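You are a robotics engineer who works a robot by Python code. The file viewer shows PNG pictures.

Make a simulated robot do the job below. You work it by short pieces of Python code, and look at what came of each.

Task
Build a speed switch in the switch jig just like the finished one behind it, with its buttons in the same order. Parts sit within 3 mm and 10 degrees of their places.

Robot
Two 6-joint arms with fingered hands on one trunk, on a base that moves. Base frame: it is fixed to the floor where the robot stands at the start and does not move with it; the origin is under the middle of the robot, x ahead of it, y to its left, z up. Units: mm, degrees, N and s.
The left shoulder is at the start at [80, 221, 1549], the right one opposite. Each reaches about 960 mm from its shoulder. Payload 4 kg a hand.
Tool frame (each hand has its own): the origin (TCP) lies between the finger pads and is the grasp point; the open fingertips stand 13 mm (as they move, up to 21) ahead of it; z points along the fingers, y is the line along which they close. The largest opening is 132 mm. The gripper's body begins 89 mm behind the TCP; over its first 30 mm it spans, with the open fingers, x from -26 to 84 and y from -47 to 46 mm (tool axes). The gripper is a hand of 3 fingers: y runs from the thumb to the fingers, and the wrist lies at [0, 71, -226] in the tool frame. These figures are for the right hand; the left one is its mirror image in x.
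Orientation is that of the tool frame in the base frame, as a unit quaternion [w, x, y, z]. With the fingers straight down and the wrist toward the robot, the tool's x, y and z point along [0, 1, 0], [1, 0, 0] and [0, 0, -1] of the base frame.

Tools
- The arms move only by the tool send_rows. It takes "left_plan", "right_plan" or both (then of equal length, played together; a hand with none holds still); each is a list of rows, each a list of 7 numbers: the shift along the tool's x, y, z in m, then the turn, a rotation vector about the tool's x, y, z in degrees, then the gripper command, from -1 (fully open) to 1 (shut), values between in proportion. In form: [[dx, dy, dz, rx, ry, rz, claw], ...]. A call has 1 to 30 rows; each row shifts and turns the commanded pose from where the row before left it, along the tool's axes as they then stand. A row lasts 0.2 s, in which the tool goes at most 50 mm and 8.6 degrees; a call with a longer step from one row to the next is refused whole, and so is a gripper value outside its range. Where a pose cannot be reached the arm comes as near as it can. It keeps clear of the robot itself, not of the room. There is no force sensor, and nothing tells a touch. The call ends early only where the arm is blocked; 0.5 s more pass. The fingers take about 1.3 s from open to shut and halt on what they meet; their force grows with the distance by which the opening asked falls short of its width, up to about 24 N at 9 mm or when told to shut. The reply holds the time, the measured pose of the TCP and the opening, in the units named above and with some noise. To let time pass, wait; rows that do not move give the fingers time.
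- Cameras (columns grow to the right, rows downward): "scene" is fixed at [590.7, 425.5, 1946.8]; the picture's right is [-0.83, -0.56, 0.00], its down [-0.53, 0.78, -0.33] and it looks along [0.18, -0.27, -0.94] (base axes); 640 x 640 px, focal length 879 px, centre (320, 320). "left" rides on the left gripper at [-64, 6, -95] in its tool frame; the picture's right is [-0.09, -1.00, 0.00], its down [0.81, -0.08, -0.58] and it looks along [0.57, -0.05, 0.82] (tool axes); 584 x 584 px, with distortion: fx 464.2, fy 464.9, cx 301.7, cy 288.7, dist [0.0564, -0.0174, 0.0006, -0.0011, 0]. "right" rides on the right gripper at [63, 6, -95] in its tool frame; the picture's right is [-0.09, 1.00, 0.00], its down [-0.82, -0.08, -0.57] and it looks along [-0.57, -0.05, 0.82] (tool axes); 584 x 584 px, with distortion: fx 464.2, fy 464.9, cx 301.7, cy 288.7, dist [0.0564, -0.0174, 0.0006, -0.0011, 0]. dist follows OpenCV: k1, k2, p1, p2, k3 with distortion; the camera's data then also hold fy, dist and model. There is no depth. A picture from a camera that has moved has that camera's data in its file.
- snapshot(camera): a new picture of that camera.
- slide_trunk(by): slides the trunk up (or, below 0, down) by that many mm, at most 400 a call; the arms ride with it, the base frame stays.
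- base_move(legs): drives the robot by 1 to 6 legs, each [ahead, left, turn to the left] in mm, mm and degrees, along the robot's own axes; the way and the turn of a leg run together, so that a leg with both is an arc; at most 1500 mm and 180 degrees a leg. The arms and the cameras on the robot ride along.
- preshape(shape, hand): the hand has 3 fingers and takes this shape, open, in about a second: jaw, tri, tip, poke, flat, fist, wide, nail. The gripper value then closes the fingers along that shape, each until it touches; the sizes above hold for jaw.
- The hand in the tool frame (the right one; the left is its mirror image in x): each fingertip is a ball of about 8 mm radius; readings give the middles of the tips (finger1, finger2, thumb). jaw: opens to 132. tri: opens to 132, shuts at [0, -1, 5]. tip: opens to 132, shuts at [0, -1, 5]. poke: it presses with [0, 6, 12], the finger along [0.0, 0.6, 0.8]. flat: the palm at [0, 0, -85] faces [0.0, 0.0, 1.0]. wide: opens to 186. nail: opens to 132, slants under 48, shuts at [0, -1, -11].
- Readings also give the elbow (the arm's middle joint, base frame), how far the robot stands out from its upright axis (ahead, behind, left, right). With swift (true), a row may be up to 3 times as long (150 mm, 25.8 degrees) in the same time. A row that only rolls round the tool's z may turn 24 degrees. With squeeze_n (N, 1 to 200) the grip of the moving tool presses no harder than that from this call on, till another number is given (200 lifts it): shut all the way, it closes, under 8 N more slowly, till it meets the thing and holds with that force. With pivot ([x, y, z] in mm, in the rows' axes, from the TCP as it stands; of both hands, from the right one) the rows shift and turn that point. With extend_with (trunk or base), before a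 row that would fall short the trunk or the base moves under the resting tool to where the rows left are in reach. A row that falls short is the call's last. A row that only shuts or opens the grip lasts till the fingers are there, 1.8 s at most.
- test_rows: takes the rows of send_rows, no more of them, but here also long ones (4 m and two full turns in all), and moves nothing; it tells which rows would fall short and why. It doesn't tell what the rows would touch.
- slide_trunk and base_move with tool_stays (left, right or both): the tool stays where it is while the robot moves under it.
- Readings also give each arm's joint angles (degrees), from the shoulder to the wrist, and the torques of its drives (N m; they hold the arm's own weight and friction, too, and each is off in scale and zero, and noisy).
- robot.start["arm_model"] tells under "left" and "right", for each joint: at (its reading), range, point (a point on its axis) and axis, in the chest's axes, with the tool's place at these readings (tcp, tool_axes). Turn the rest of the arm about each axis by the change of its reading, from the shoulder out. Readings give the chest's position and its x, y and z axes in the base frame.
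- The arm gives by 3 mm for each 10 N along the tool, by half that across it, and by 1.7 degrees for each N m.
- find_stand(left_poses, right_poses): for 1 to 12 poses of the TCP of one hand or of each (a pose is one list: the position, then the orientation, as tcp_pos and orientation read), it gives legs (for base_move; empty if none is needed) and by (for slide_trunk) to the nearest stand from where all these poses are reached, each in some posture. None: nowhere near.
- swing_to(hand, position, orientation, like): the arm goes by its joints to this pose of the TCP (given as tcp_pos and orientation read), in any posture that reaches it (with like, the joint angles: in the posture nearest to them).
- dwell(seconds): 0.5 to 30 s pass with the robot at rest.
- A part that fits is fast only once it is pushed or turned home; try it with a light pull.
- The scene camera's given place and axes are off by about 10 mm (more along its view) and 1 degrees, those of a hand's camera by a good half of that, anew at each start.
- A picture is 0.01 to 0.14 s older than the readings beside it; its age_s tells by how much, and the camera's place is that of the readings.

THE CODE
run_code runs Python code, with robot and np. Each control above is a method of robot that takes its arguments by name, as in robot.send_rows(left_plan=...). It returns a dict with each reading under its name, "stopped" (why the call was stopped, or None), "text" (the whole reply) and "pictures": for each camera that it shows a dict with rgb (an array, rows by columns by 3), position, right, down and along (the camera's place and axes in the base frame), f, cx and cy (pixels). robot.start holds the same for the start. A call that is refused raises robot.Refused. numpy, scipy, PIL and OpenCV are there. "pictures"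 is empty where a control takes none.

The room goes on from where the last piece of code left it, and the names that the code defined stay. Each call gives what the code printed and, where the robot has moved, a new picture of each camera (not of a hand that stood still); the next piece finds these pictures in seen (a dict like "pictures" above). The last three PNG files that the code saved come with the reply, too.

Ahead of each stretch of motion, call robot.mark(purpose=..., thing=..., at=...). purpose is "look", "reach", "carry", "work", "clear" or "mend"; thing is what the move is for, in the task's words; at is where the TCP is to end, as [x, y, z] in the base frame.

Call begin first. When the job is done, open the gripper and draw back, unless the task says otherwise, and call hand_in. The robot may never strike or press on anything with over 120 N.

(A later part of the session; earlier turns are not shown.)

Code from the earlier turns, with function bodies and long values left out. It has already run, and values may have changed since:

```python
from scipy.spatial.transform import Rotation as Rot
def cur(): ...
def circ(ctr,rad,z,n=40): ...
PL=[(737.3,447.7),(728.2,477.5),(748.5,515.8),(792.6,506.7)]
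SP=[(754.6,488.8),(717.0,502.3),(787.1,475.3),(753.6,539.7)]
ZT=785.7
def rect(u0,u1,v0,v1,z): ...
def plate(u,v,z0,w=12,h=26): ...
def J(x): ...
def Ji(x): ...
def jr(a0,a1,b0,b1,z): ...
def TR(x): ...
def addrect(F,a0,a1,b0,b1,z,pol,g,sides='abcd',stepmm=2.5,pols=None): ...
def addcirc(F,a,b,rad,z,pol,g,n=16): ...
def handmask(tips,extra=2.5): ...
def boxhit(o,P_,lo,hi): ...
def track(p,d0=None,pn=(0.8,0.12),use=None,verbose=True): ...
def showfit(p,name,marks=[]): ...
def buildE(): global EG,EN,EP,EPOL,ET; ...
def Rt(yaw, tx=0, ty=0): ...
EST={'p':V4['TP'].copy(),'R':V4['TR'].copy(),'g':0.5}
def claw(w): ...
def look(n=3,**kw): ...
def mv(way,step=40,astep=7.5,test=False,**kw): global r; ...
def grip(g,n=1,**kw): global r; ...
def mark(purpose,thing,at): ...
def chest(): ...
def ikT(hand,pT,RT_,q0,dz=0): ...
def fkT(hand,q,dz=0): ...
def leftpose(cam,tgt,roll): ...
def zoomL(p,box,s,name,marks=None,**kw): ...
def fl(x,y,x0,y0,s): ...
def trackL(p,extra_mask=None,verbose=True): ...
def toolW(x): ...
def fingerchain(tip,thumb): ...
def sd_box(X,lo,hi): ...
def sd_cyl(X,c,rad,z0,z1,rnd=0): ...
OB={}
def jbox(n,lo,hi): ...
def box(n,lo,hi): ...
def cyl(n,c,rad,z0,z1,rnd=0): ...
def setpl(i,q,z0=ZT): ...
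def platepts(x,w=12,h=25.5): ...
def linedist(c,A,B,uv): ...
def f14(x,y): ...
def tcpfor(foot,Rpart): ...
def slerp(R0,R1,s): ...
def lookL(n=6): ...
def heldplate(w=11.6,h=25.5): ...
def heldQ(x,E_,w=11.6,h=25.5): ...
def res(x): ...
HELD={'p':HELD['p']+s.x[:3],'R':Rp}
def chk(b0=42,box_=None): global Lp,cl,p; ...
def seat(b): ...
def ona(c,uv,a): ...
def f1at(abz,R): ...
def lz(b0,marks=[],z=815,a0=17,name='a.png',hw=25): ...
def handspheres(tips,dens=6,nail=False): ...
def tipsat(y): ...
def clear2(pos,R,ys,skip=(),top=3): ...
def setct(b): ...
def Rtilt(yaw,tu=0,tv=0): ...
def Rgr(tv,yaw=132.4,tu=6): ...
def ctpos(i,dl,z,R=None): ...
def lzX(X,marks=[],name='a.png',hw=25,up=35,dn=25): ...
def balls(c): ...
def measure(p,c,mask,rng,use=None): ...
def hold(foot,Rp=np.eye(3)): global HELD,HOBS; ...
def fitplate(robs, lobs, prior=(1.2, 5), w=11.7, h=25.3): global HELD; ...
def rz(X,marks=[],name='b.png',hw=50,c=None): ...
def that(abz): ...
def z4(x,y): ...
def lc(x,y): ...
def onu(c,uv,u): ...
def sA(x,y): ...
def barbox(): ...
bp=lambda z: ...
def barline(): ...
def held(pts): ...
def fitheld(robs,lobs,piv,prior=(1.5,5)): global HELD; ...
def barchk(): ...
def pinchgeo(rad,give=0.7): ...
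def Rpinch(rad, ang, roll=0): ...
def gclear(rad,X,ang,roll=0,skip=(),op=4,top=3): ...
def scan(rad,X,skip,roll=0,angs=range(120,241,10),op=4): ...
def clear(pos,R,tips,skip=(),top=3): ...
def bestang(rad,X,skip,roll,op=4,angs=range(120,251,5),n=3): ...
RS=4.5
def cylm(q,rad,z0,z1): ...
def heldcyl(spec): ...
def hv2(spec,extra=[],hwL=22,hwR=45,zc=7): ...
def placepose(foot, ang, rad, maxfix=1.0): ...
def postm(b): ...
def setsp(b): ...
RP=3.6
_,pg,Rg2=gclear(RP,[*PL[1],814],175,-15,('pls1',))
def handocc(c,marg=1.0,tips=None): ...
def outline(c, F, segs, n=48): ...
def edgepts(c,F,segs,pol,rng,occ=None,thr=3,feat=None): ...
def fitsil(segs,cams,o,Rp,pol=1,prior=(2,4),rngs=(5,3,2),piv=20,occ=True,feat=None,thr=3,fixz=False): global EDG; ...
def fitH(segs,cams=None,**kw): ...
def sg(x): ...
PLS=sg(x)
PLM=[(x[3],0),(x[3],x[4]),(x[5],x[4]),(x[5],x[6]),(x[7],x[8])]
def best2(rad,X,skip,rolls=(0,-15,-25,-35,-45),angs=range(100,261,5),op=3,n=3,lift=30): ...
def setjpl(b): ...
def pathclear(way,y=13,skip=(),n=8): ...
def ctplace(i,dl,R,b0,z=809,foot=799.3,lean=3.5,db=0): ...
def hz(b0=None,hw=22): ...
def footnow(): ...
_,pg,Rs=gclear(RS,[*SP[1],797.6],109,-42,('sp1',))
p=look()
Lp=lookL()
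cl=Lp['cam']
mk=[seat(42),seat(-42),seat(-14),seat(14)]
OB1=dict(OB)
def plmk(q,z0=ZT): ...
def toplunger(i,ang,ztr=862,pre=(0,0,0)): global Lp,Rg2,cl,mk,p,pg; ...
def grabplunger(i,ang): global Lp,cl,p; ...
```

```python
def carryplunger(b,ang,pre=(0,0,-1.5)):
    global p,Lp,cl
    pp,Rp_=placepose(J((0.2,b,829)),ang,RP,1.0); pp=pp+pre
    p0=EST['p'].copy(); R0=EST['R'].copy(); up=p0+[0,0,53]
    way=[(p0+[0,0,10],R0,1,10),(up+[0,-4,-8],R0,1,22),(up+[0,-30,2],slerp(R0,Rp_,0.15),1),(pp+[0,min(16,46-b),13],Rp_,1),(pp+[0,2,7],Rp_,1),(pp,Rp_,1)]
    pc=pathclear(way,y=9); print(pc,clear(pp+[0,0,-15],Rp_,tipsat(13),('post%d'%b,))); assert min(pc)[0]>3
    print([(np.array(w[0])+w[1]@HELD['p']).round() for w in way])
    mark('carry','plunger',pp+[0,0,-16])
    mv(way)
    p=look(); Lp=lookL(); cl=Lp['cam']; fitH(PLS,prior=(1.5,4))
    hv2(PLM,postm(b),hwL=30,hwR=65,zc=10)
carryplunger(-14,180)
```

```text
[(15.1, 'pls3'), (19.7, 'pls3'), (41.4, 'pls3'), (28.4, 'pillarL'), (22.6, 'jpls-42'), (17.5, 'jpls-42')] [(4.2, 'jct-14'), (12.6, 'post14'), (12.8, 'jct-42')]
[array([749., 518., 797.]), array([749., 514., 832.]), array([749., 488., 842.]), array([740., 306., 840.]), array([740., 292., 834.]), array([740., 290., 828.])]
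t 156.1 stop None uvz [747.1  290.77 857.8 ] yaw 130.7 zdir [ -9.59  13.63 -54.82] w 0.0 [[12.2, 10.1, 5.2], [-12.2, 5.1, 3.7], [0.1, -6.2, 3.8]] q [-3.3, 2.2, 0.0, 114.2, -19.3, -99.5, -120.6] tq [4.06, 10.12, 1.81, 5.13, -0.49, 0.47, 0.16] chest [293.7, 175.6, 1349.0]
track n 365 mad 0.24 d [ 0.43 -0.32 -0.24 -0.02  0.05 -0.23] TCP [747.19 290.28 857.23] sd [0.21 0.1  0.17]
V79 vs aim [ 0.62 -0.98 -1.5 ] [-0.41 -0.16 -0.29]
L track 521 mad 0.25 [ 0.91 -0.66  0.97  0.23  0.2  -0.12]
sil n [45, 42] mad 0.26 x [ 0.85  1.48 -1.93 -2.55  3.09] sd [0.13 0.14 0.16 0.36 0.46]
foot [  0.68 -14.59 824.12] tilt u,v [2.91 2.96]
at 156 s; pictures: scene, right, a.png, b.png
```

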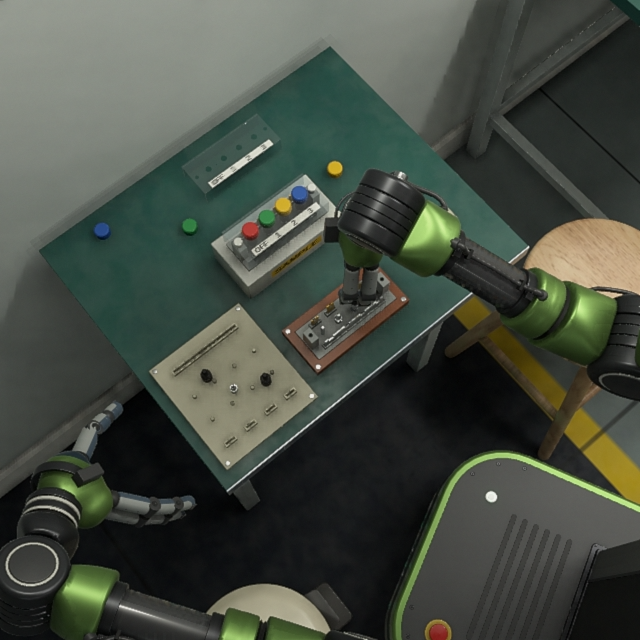

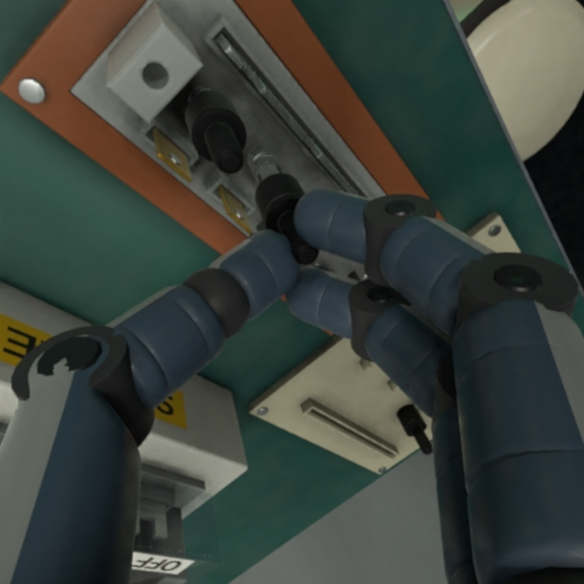

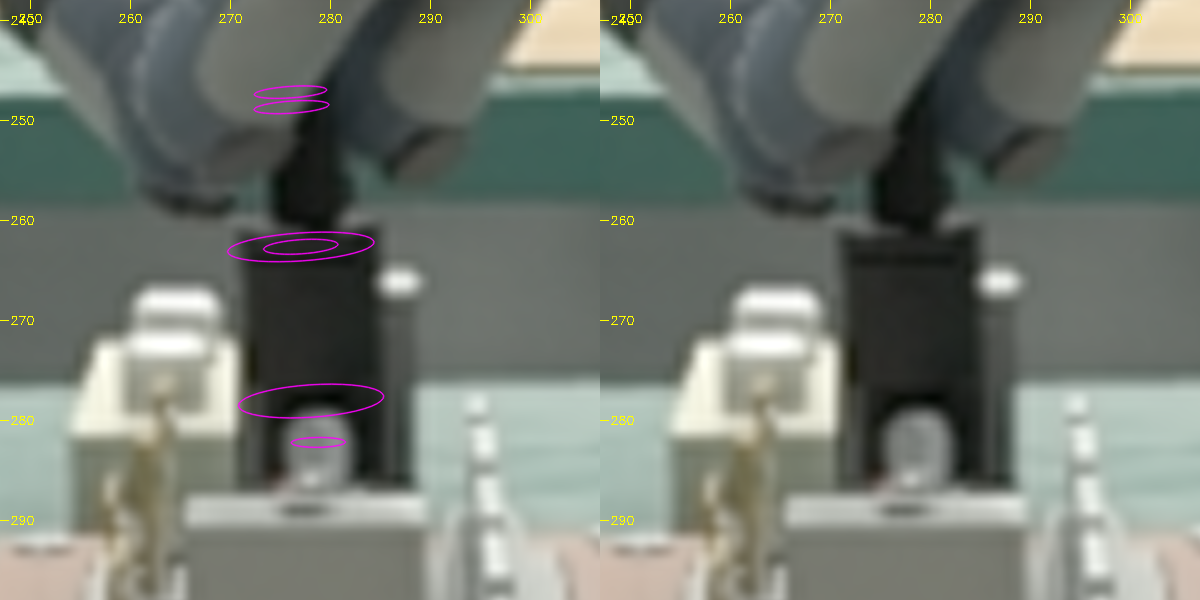

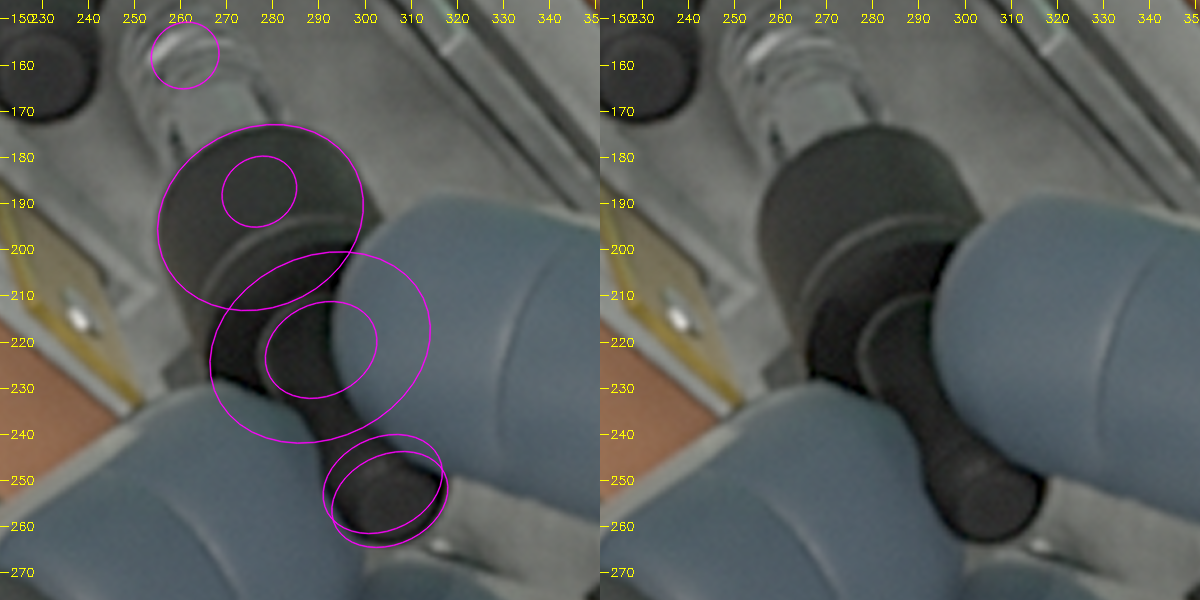

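```python
Rq=EST['R']@HELD['R']; piv=held([0,0,20])-[0.85,1.48,-1.93]; Rq=Rot.from_rotvec(np.radians([2.55,-3.09,0])).as_matrix()@Rq
hold(piv-Rq@[0,0,20],Rq); print(Ji(held([0,0,0])))
fitH(PLS,cams=[p['cam']],prior=(0.3,1.0))
hv2(PLM,postm(-14),hwL=30,hwR=65,zc=10)
```

```text
[  0.9  -15.18 825.99]
sil n [45] mad 0.03 x [ 0.32 -0.    0.06 -0.75  2.13] sd [0.14 0.18 0.24 0.37 0.49]
foot [  0.47 -15.45 826.07] tilt u,v [1.96 1.16]
at 156 s; pictures: a.png, b.png
```

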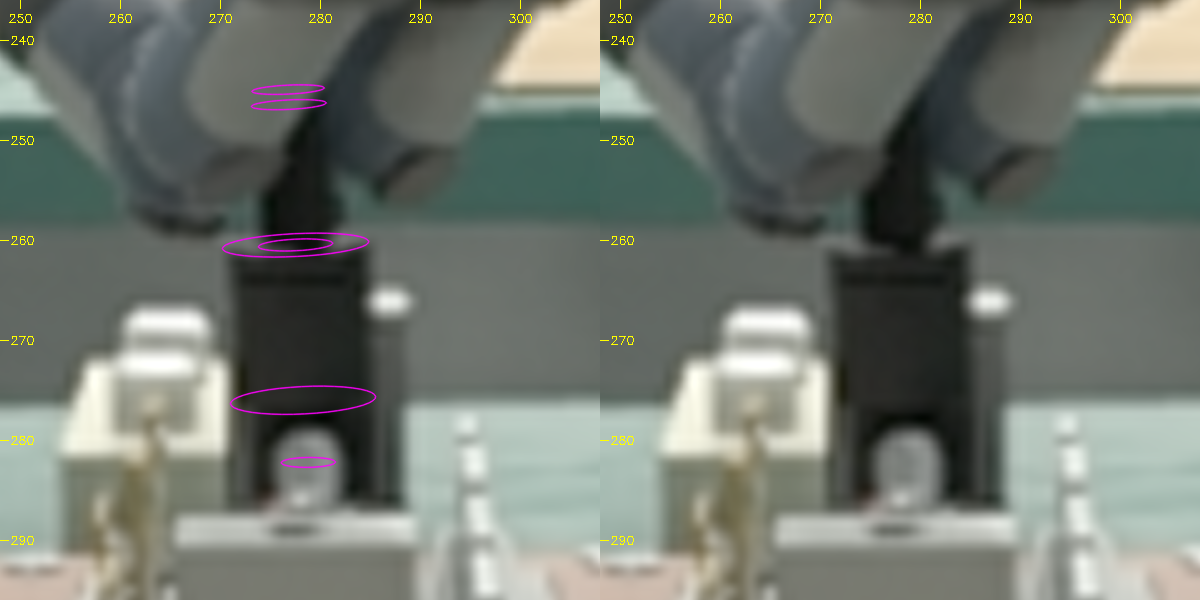

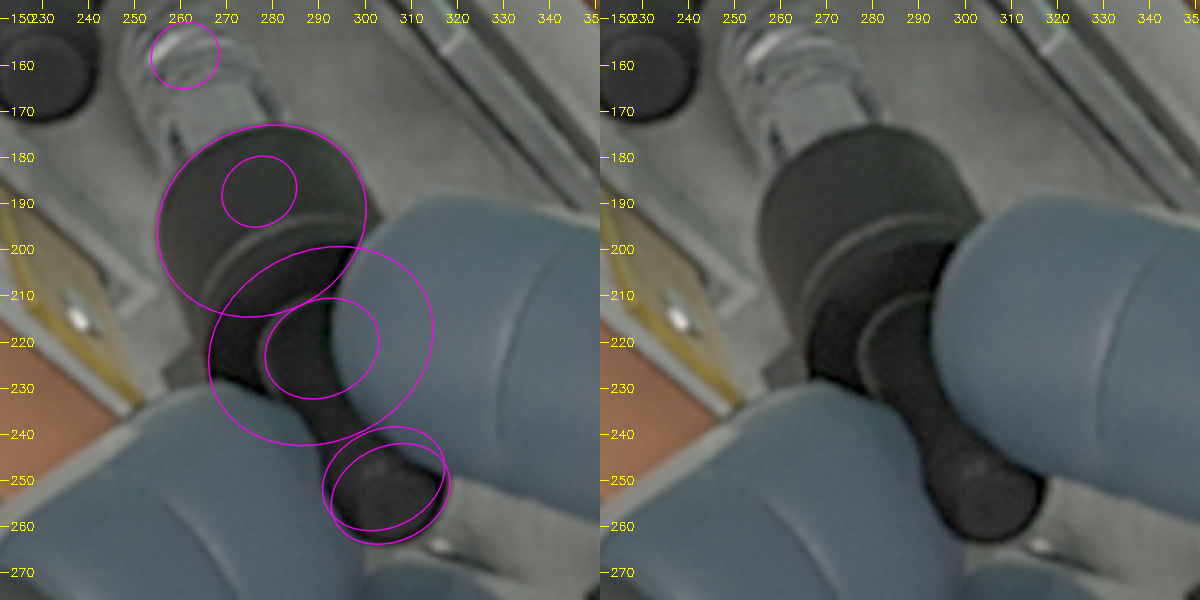

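```python
def seatplunger(b,ang):
    global p,Lp,cl
    pp,Rp_=placepose(J((0.1,b,824.3)),ang,RP,0.9)
    mv([(pp,Rp_,1),(pp+[0,0,-3],Rp_,1),(pp+[0,0,-12.2],Rp_,1,3.2)])
    p=look(); Lp=lookL(); cl=Lp['cam']; print('by aim',Ji(held([0,0,0]))); 
    hv2(PLM,postm(b),hwL=30,hwR=65,zc=10)
    print(clear(EST['p'],EST['R'],tipsat(13),skip=('post%d'%b,)))
seatplunger(-14,180)
```

```text
t 157.6 stop None uvz [746.37 291.49 847.7 ] yaw 131.3 zdir [ -8.18  14.67 -54.78] w 0.0 [[12.2, 10.1, 5.2], [-12.2, 5.1, 3.7], [0.1, -6.2, 3.8]] q [-3.4, 0.4, 0.0, 114.1, -18.9, -95.9, -119.3] tq [2.88, 9.54, 1.58, 5.12, -0.58, 0.59, 0.37] chest [293.7, 175.6, 1349.0]
track n 323 mad 0.17 d [0.35 0.33 1.   0.04 0.03 0.09] TCP [745.94 291.62 846.  ] sd [0.19 0.09 0.16]
V80 vs aim [0.09 0.44 2.53] [0.21 0.31 0.25]
L track 521 mad 0.25 [ 0.89 -0.74  1.05  0.24  0.18 -0.12]
by aim [  0.03 -13.47 814.66]
[(6.6, 'jct-14'), (14.6, 'jct-42'), (14.8, 'post14')]
at 158 s; pictures: scene, right, a.png, b.png
```

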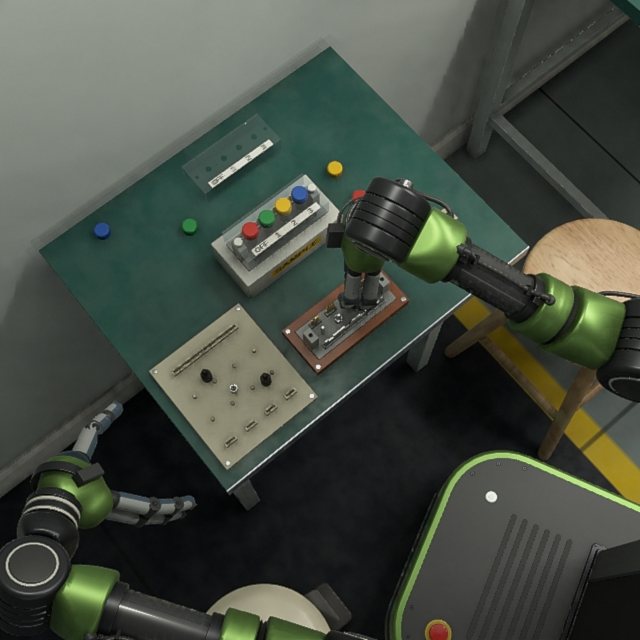

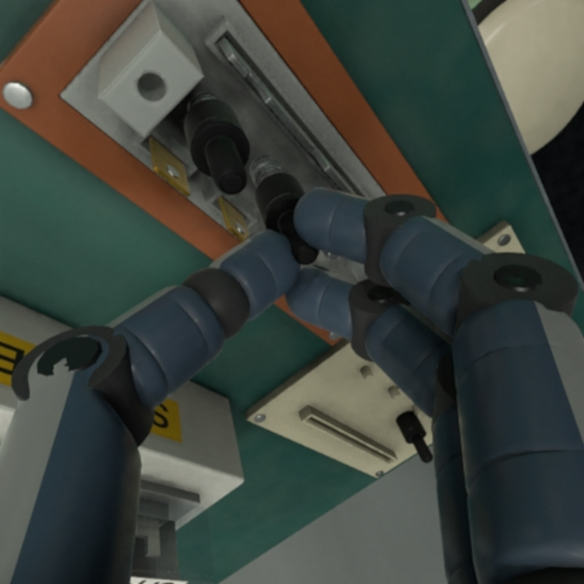

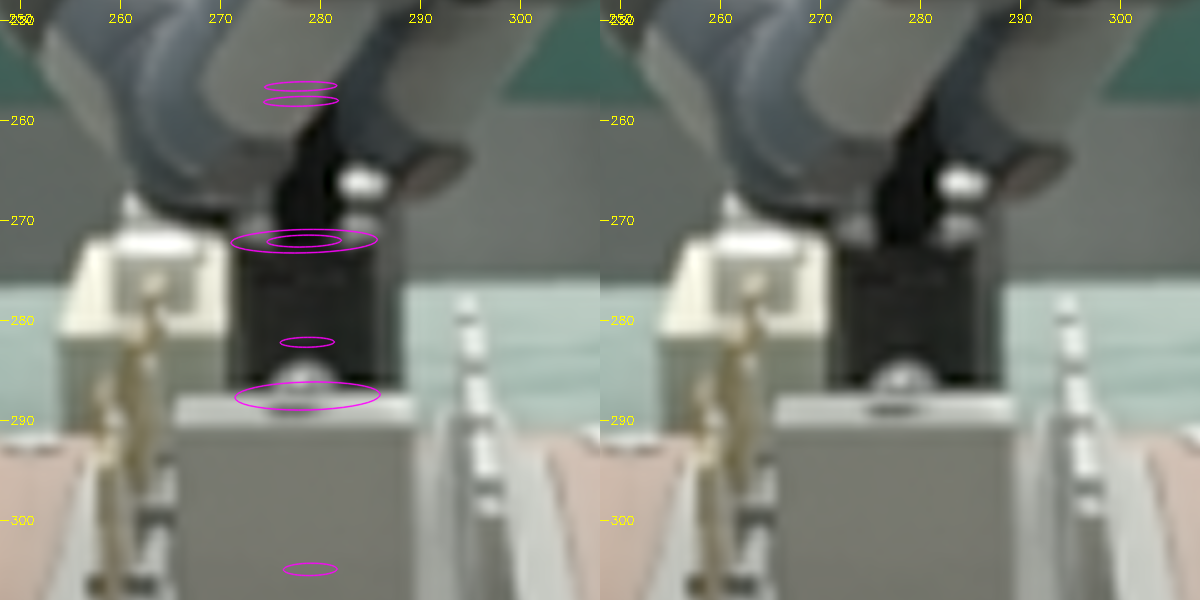

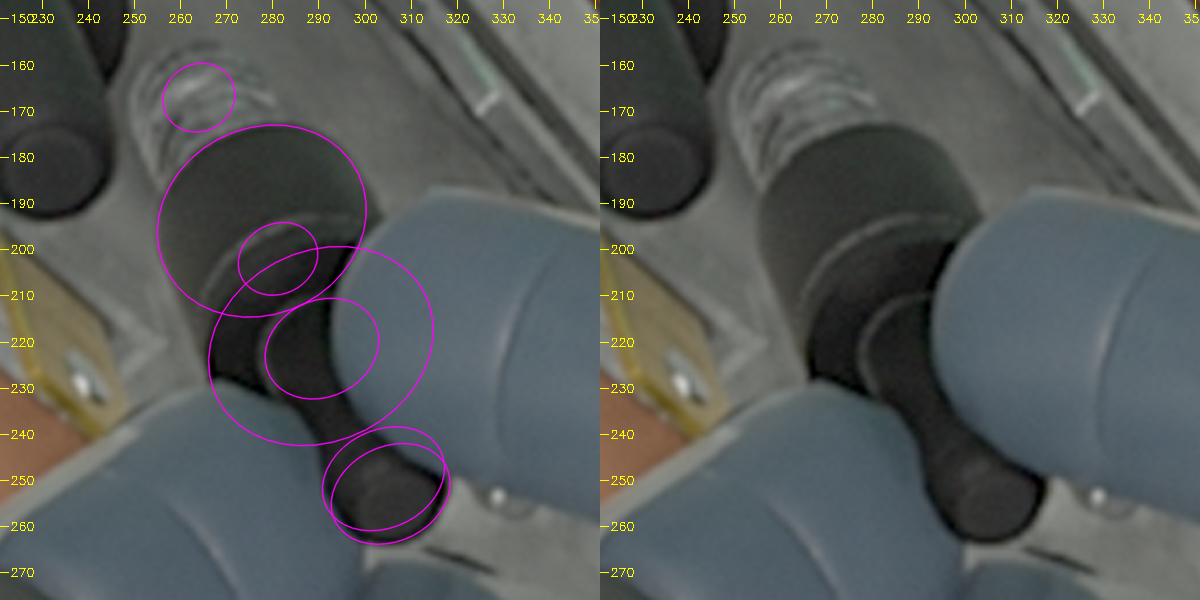

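```python
def dropplunger(b):
    global p,Lp,cl
    p0=EST['p']+[0,0,min(0,812-held([0,0,0])[2])]; R0=EST['R'].copy(); g=claw(10)
    if p0[2]<EST['p'][2]-1: mv([(p0,R0,1)])
    else: p0=EST['p'].copy()
    mark('clear','plunger',p0+[0,0,27])
    mv([(p0,R0,g),(p0+[0,0,.5],R0,g),(p0+[0,0,8],R0,g),(p0+[0,0,27],R0,g)])
    p=look(); Lp=lookL(); cl=Lp['cam']; setjpl(b)
    o,Rq=fitsil(PLS,[p['cam']],J((0,b,811)),np.eye(3),prior=(1,3),fixz=True); print(Ji(o),np.degrees(Rq[:2,2]))
    mk=[circ(J((0,b,0)),rad,811+z) for rad,z in PLM]+[seat(b)]
    lz(b,mk,z=828,a0=0,hw=30); rz(J((0,b,828)),mk,hw=70)
dropplunger(-14)
for roll in (-28,-33):
    best2(RS,[*SP[0],797.7],('sp0','tray'),rolls=(roll,),angs=range(130,215,5),op=3.3,n=4)
```

```text
t 158.8 stop None uvz [745.31 291.18 843.6 ] yaw 131.3 zdir [ -8.18  14.67 -54.78] w 0.0 [[12.2, 10.1, 5.2], [-12.2, 5.1, 3.7], [0.1, -6.2, 3.8]] q [-3.5, 0.2, 0.0, 113.8, -18.9, -95.4, -119.1] tq [3.05, 8.2, 1.16, 5.82, -0.6, 0.37, 0.25] chest [293.7, 175.6, 1349.0]
t 160.8 stop None uvz [746.51 294.55 872.5 ] yaw 131.3 zdir [ -8.02  14.65 -54.81] w 11.0 [[12.3, 13.2, 4.9], [-11.6, 11.9, 5.7], [0.3, -14.3, 4.2]] q [-3.9, 1.8, 0.0, 117.0, -19.3, -100.0, -120.3] tq [2.66, 10.1, 0.76, 5.67, -0.52, 0.31, 0.15] chest [293.7, 175.7, 1349.0]
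track n 400 mad 0.23 d [ 0.91  0.44 -0.38 -0.02  0.01  0.11] TCP [745.61 294.18 870.64] sd [0.2  0.11 0.16]
V81 vs aim [-0.33  2.57  0.29] [-0.03 -0.13  0.02]
L track 520 mad 0.24 [ 0.9  -0.73  1.09  0.24  0.2  -0.13]
sil n [71] mad 0.11 x [-0.31  0.32  0.   -0.64  0.23] sd [0.06 0.05 0.01 0.24 0.26]
[ -0.39 -13.9  811.  ] [0.23 0.64]
    ang 200 roll -28 [(5.6, 'peg12'), (5.7, 'peg02'), (7.7, 'peg01')] -76 -119
    ang 205 roll -28 [(5.1, 'peg02'), (5.1, 'peg12'), (6.8, 'peg01')] -75 -125
    ang 195 roll -28 [(4.5, 'peg02'), (5.7, 'peg12'), (8.5, 'peg01')] -77 -114
    ang 210 roll -28 [(4.5, 'peg12'), (4.8, 'peg02'), (5.2, 'plb3')] -75 -130
    ang 200 roll -33 [(5.4, 'peg02'), (5.6, 'peg12'), (7.7, 'peg01')] -73 -120
    ang 205 roll -33 [(5.0, 'peg12'), (6.7, 'peg02'), (6.8, 'peg01')] -73 -126
    ang 195 roll -33 [(4.2, 'peg02'), (5.6, 'peg12'), (8.5, 'peg01')] -74 -114
    ang 210 roll -33 [(4.2, 'peg12'), (5.1, 'plb3'), (6.1, 'peg01')] -73 -131
at 161 s; pictures: scene, right, a.png, b.png
```

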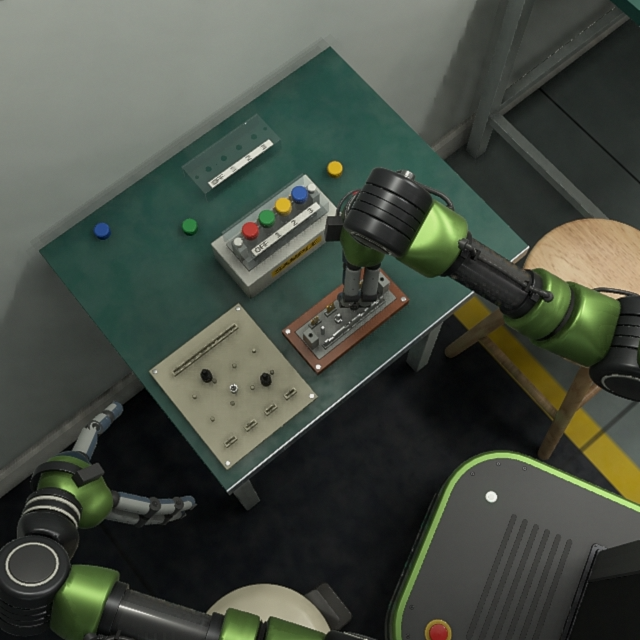

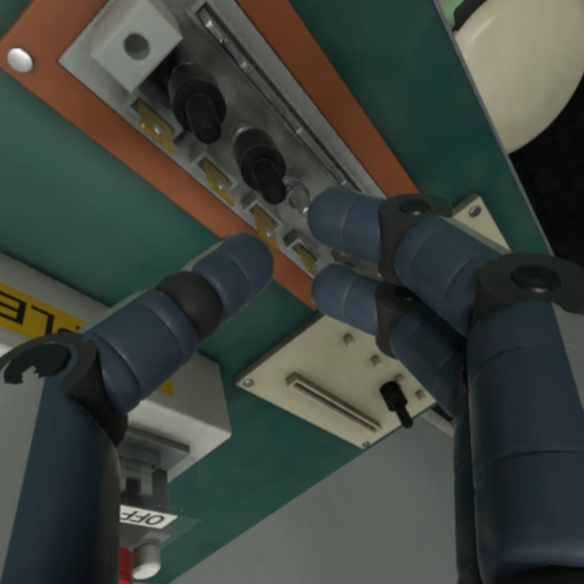

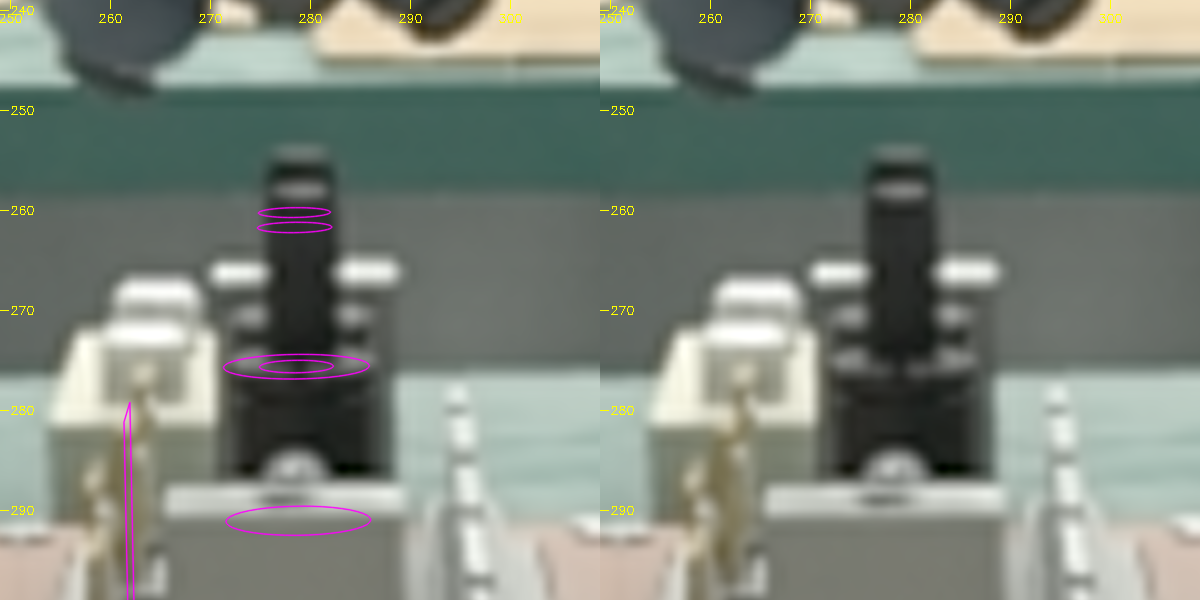

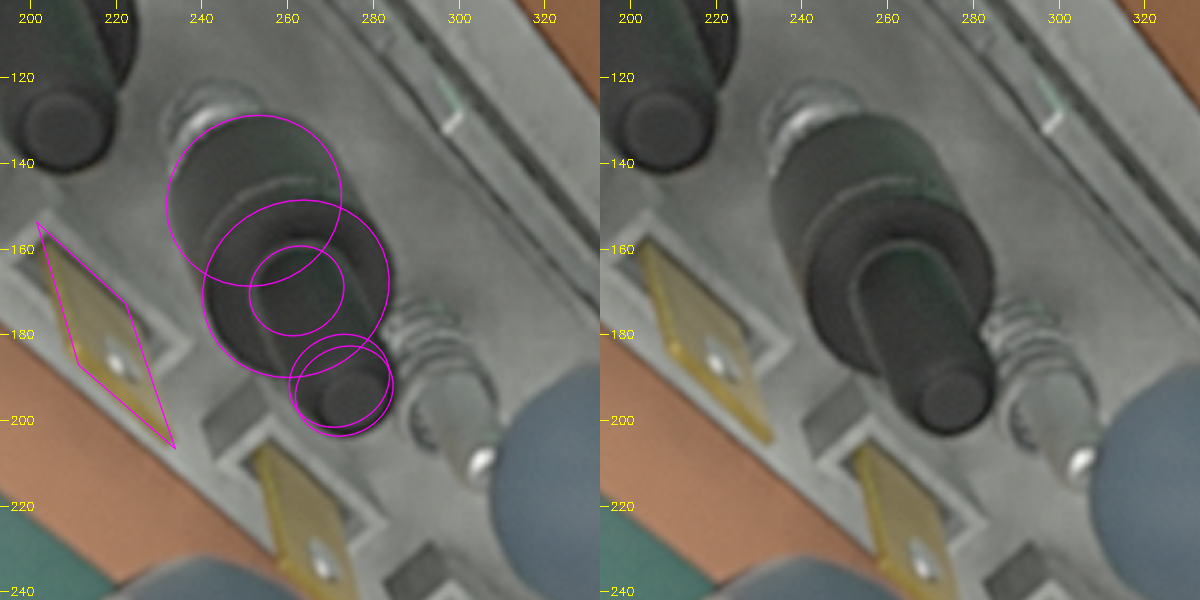

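```python
g=claw(10)
c_,pg,Rs=gclear(RS,[*SP[0],798.0],192,-31,('sp0','tray'),3.3); print(c_)
hov=pg+[0,0,19]
mid=EST['p']+(hov-EST['p'])*0.85; mid[2]=862
way=[(mid,slerp(EST['R'],Rs,0.85),g),(hov+[0,0,16],Rs,g),(hov,Rs,g,12)]
pc=pathclear(way); print(pc); assert min(pc)[0]>5
mark('reach','spring',pg)
mv(way)
p=look(); Lp=lookL(); cl=Lp['cam']
mk=cylm(SP[0],4.5,ZT+.4,ZT+13.6)
print('pinch pt',toolW(pinchgeo(RS)[1]),SP[0])
lzX([*SP[0],800],mk+balls(cl),hw=50,up=70,dn=40); rz([*SP[0],795],mk,hw=50)
```

```text
[(3.7, 'peg02'), (6.0, 'peg12'), (9.2, 'peg01')]
[(13.0, 'jpls-14'), (19.4, 'pls3'), (8.8, 'sp0')]
t 162.8 stop None uvz [759.48 491.32 823.6 ] yaw 150.2 zdir [ -9.42  28.05 -49.07] w 11.0 [[12.3, 13.2, 4.9], [-11.6, 11.9, 5.7], [0.3, -14.3, 4.2]] q [-16.8, 11.1, 0.0, 93.9, -9.0, -74.4, -110.7] tq [3.68, 13.73, 1.52, 6.0, -0.42, 0.8, 0.14] chest [293.9, 176.0, 1349.0]
track n 69 mad 0.12 d [-2.31 -0.83  1.19 -0.04  0.05  0.11] TCP [757.3  489.58 824.13] sd [0.37 0.39 0.24]
V82 vs aim [ 0.27 -2.11  0.57] [-0.05  0.01  0.21]
L track 421 mad 0.25 [ 0.97 -0.76  1.19  0.25  0.2  -0.12]
pinch pt [754.88 486.67 817.57] (754.6, 488.8)
at 163 s; pictures: scene, right, a.png, b.png
```

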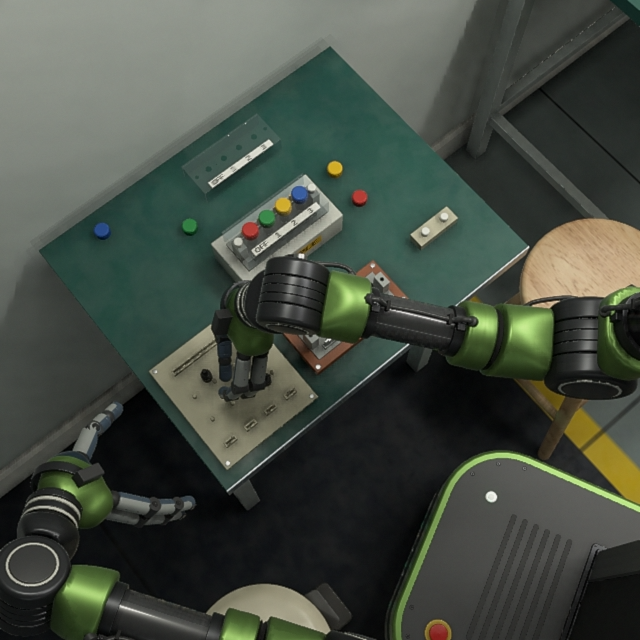

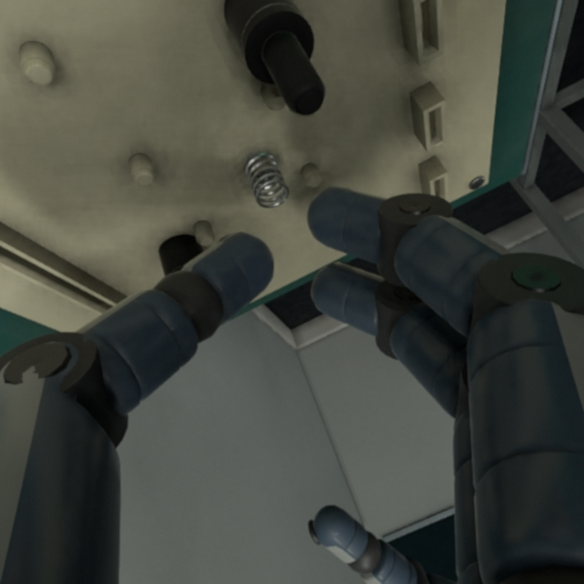

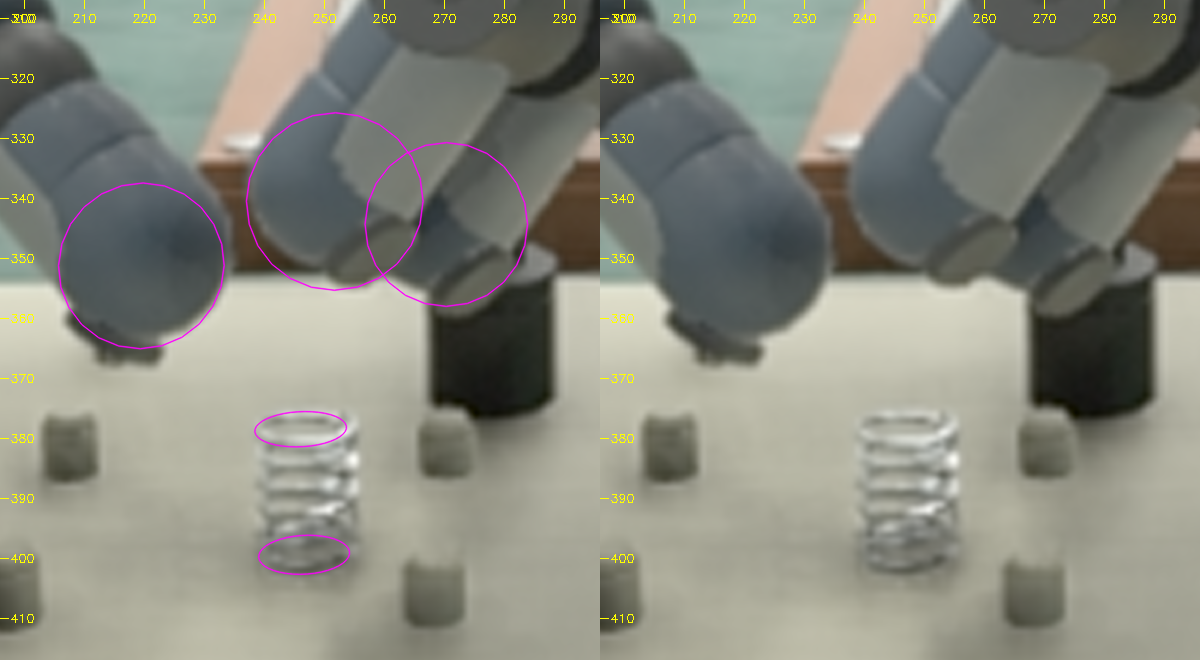

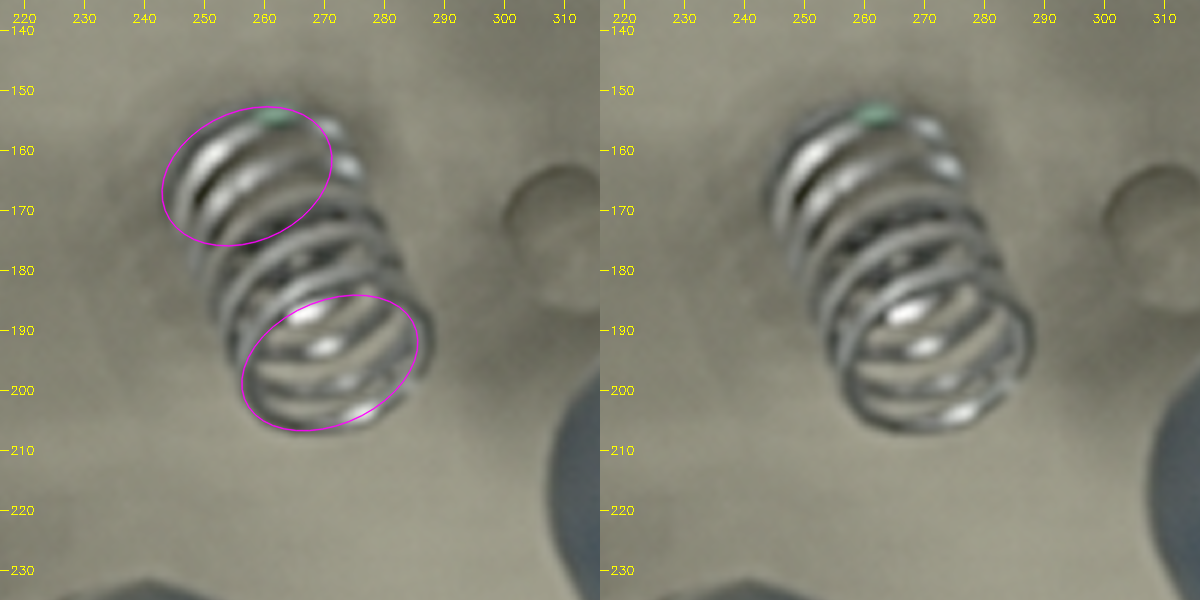

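```python
SP[0]=(754.1,488.7)
c_,pg,Rs=gclear(RS,[*SP[0],798.0],192,-31,('sp0','tray'),3.3)
mv([(pg+[0,0,12],Rs,g),(pg+[0,0,0.8],Rs,g,6)])
p=look(); Lp=lookL(); cl=Lp['cam']
print('pinch pt',toolW(pinchgeo(RS)[1]),SP[0])
mk=cylm(SP[0],4.5,ZT+.4,ZT+13.6)
lzX([*SP[0],800],mk+balls(cl),hw=50,up=50,dn=40); rz([*SP[0],795],mk+balls(p['cam']),hw=60)
```

```text
t 163.9 stop None uvz [757.22 492.64 804.9 ] yaw 149.8 zdir [ -9.16  28.08 -49.1 ] w 11.0 [[12.3, 13.2, 4.9], [-11.6, 11.9, 5.7], [0.3, -14.3, 4.2]] q [-17.3, 10.7, 0.0, 91.2, -9.7, -71.5, -109.1] tq [3.48, 12.11, 1.28, 6.29, -0.38, 0.65, 0.32] chest [294.0, 176.1, 1349.0]
track n 74 mad 0.07 d [ 0.31  0.72  1.24  0.08  0.03 -0.07] TCP [756.1  492.06 805.53] sd [0.4  0.7  0.43]
V83 vs aim [-0.42  0.48  0.16] [-0.05 -0.14 -0.5 ]
L track 382 mad 0.26 [ 0.72 -0.87  0.99  0.24  0.17 -0.08]
pinch pt [753.67 489.19 798.96] (754.1, 488.7)
at 164 s; pictures: scene, right, a.png, b.png
```

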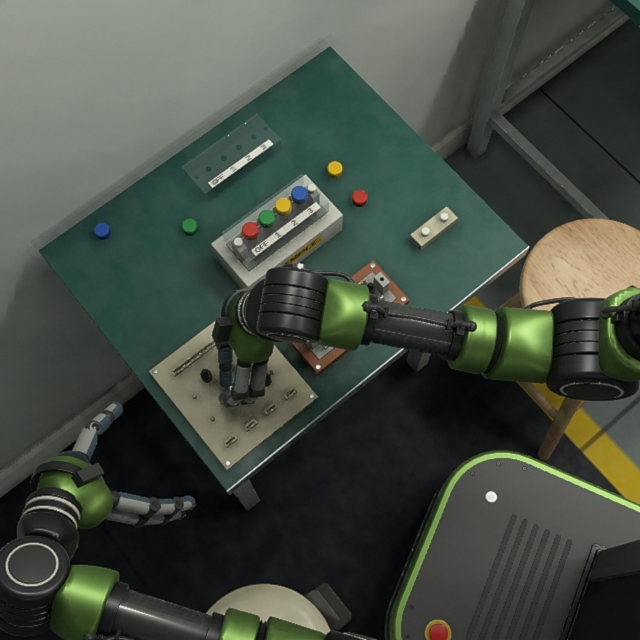

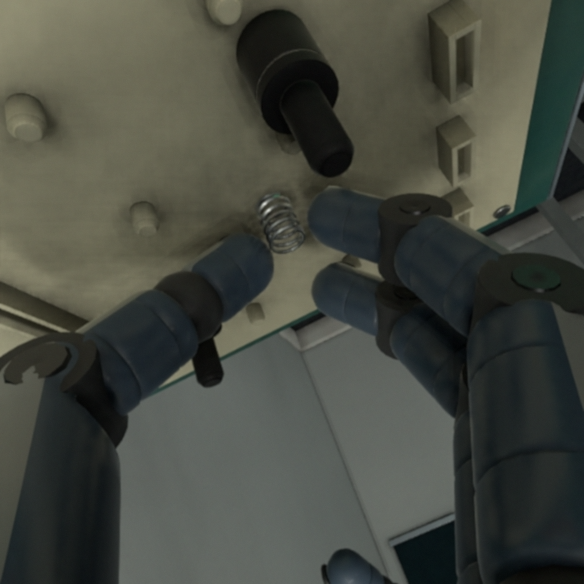

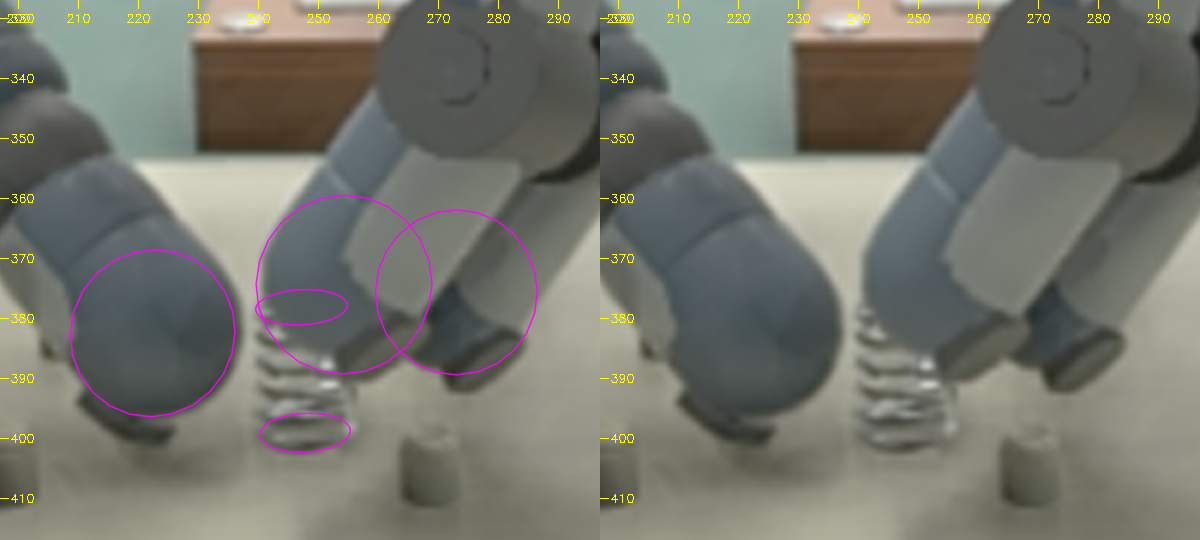

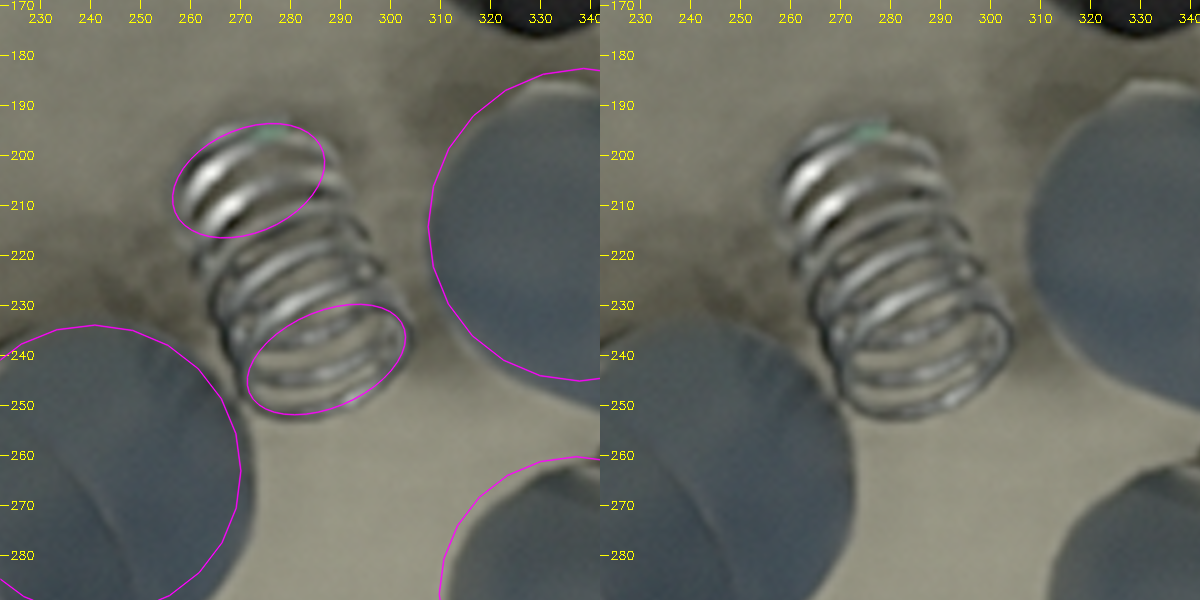

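```python
e=EST['p']+[0.4,-0.4,-0.9]; R=EST['R'].copy()
mv([(e,R,g),(e,R,1),(e,R,1)],squeeze_n=4)
p=look(); Lp=lookL(); cl=Lp['cam']
print('pinch pt',toolW(pinchgeo(RS)[1]),SP[0])
lzX([*SP[0],800],mk+balls(cl),hw=50,up=50,dn=40); rz([*SP[0],795],mk+balls(p['cam']),hw=60)
```

```text
t 165.2 stop None uvz [756.61 491.52 804.  ] yaw 149.8 zdir [ -9.16  28.08 -49.1 ] w 4.1 [[11.7, 10.2, 5.7], [-12.6, 6.1, 4.2], [0.1, -9.5, 4.5]] q [-17.2, 10.6, 0.0, 91.3, -9.7, -71.5, -109.1] tq [2.67, 13.33, 1.64, 6.55, -0.26, 0.68, 0.25] chest [294.0, 176.1, 1349.0]
track n 67 mad 0.09 d [-1.42  0.2   1.64  0.03  0.07 -0.01] TCP [755.12 490.86 804.1 ] sd [0.4  0.71 0.43]
V84 vs aim [-1.38 -0.81 -0.53] [-0.06  0.07  0.11]
L track 383 mad 0.28 [ 0.67 -0.93  0.87  0.24  0.15 -0.08]
pinch pt [752.69 487.97 797.54] (754.1, 488.7)
at 165 s; pictures: scene, right, a.png, b.png
```

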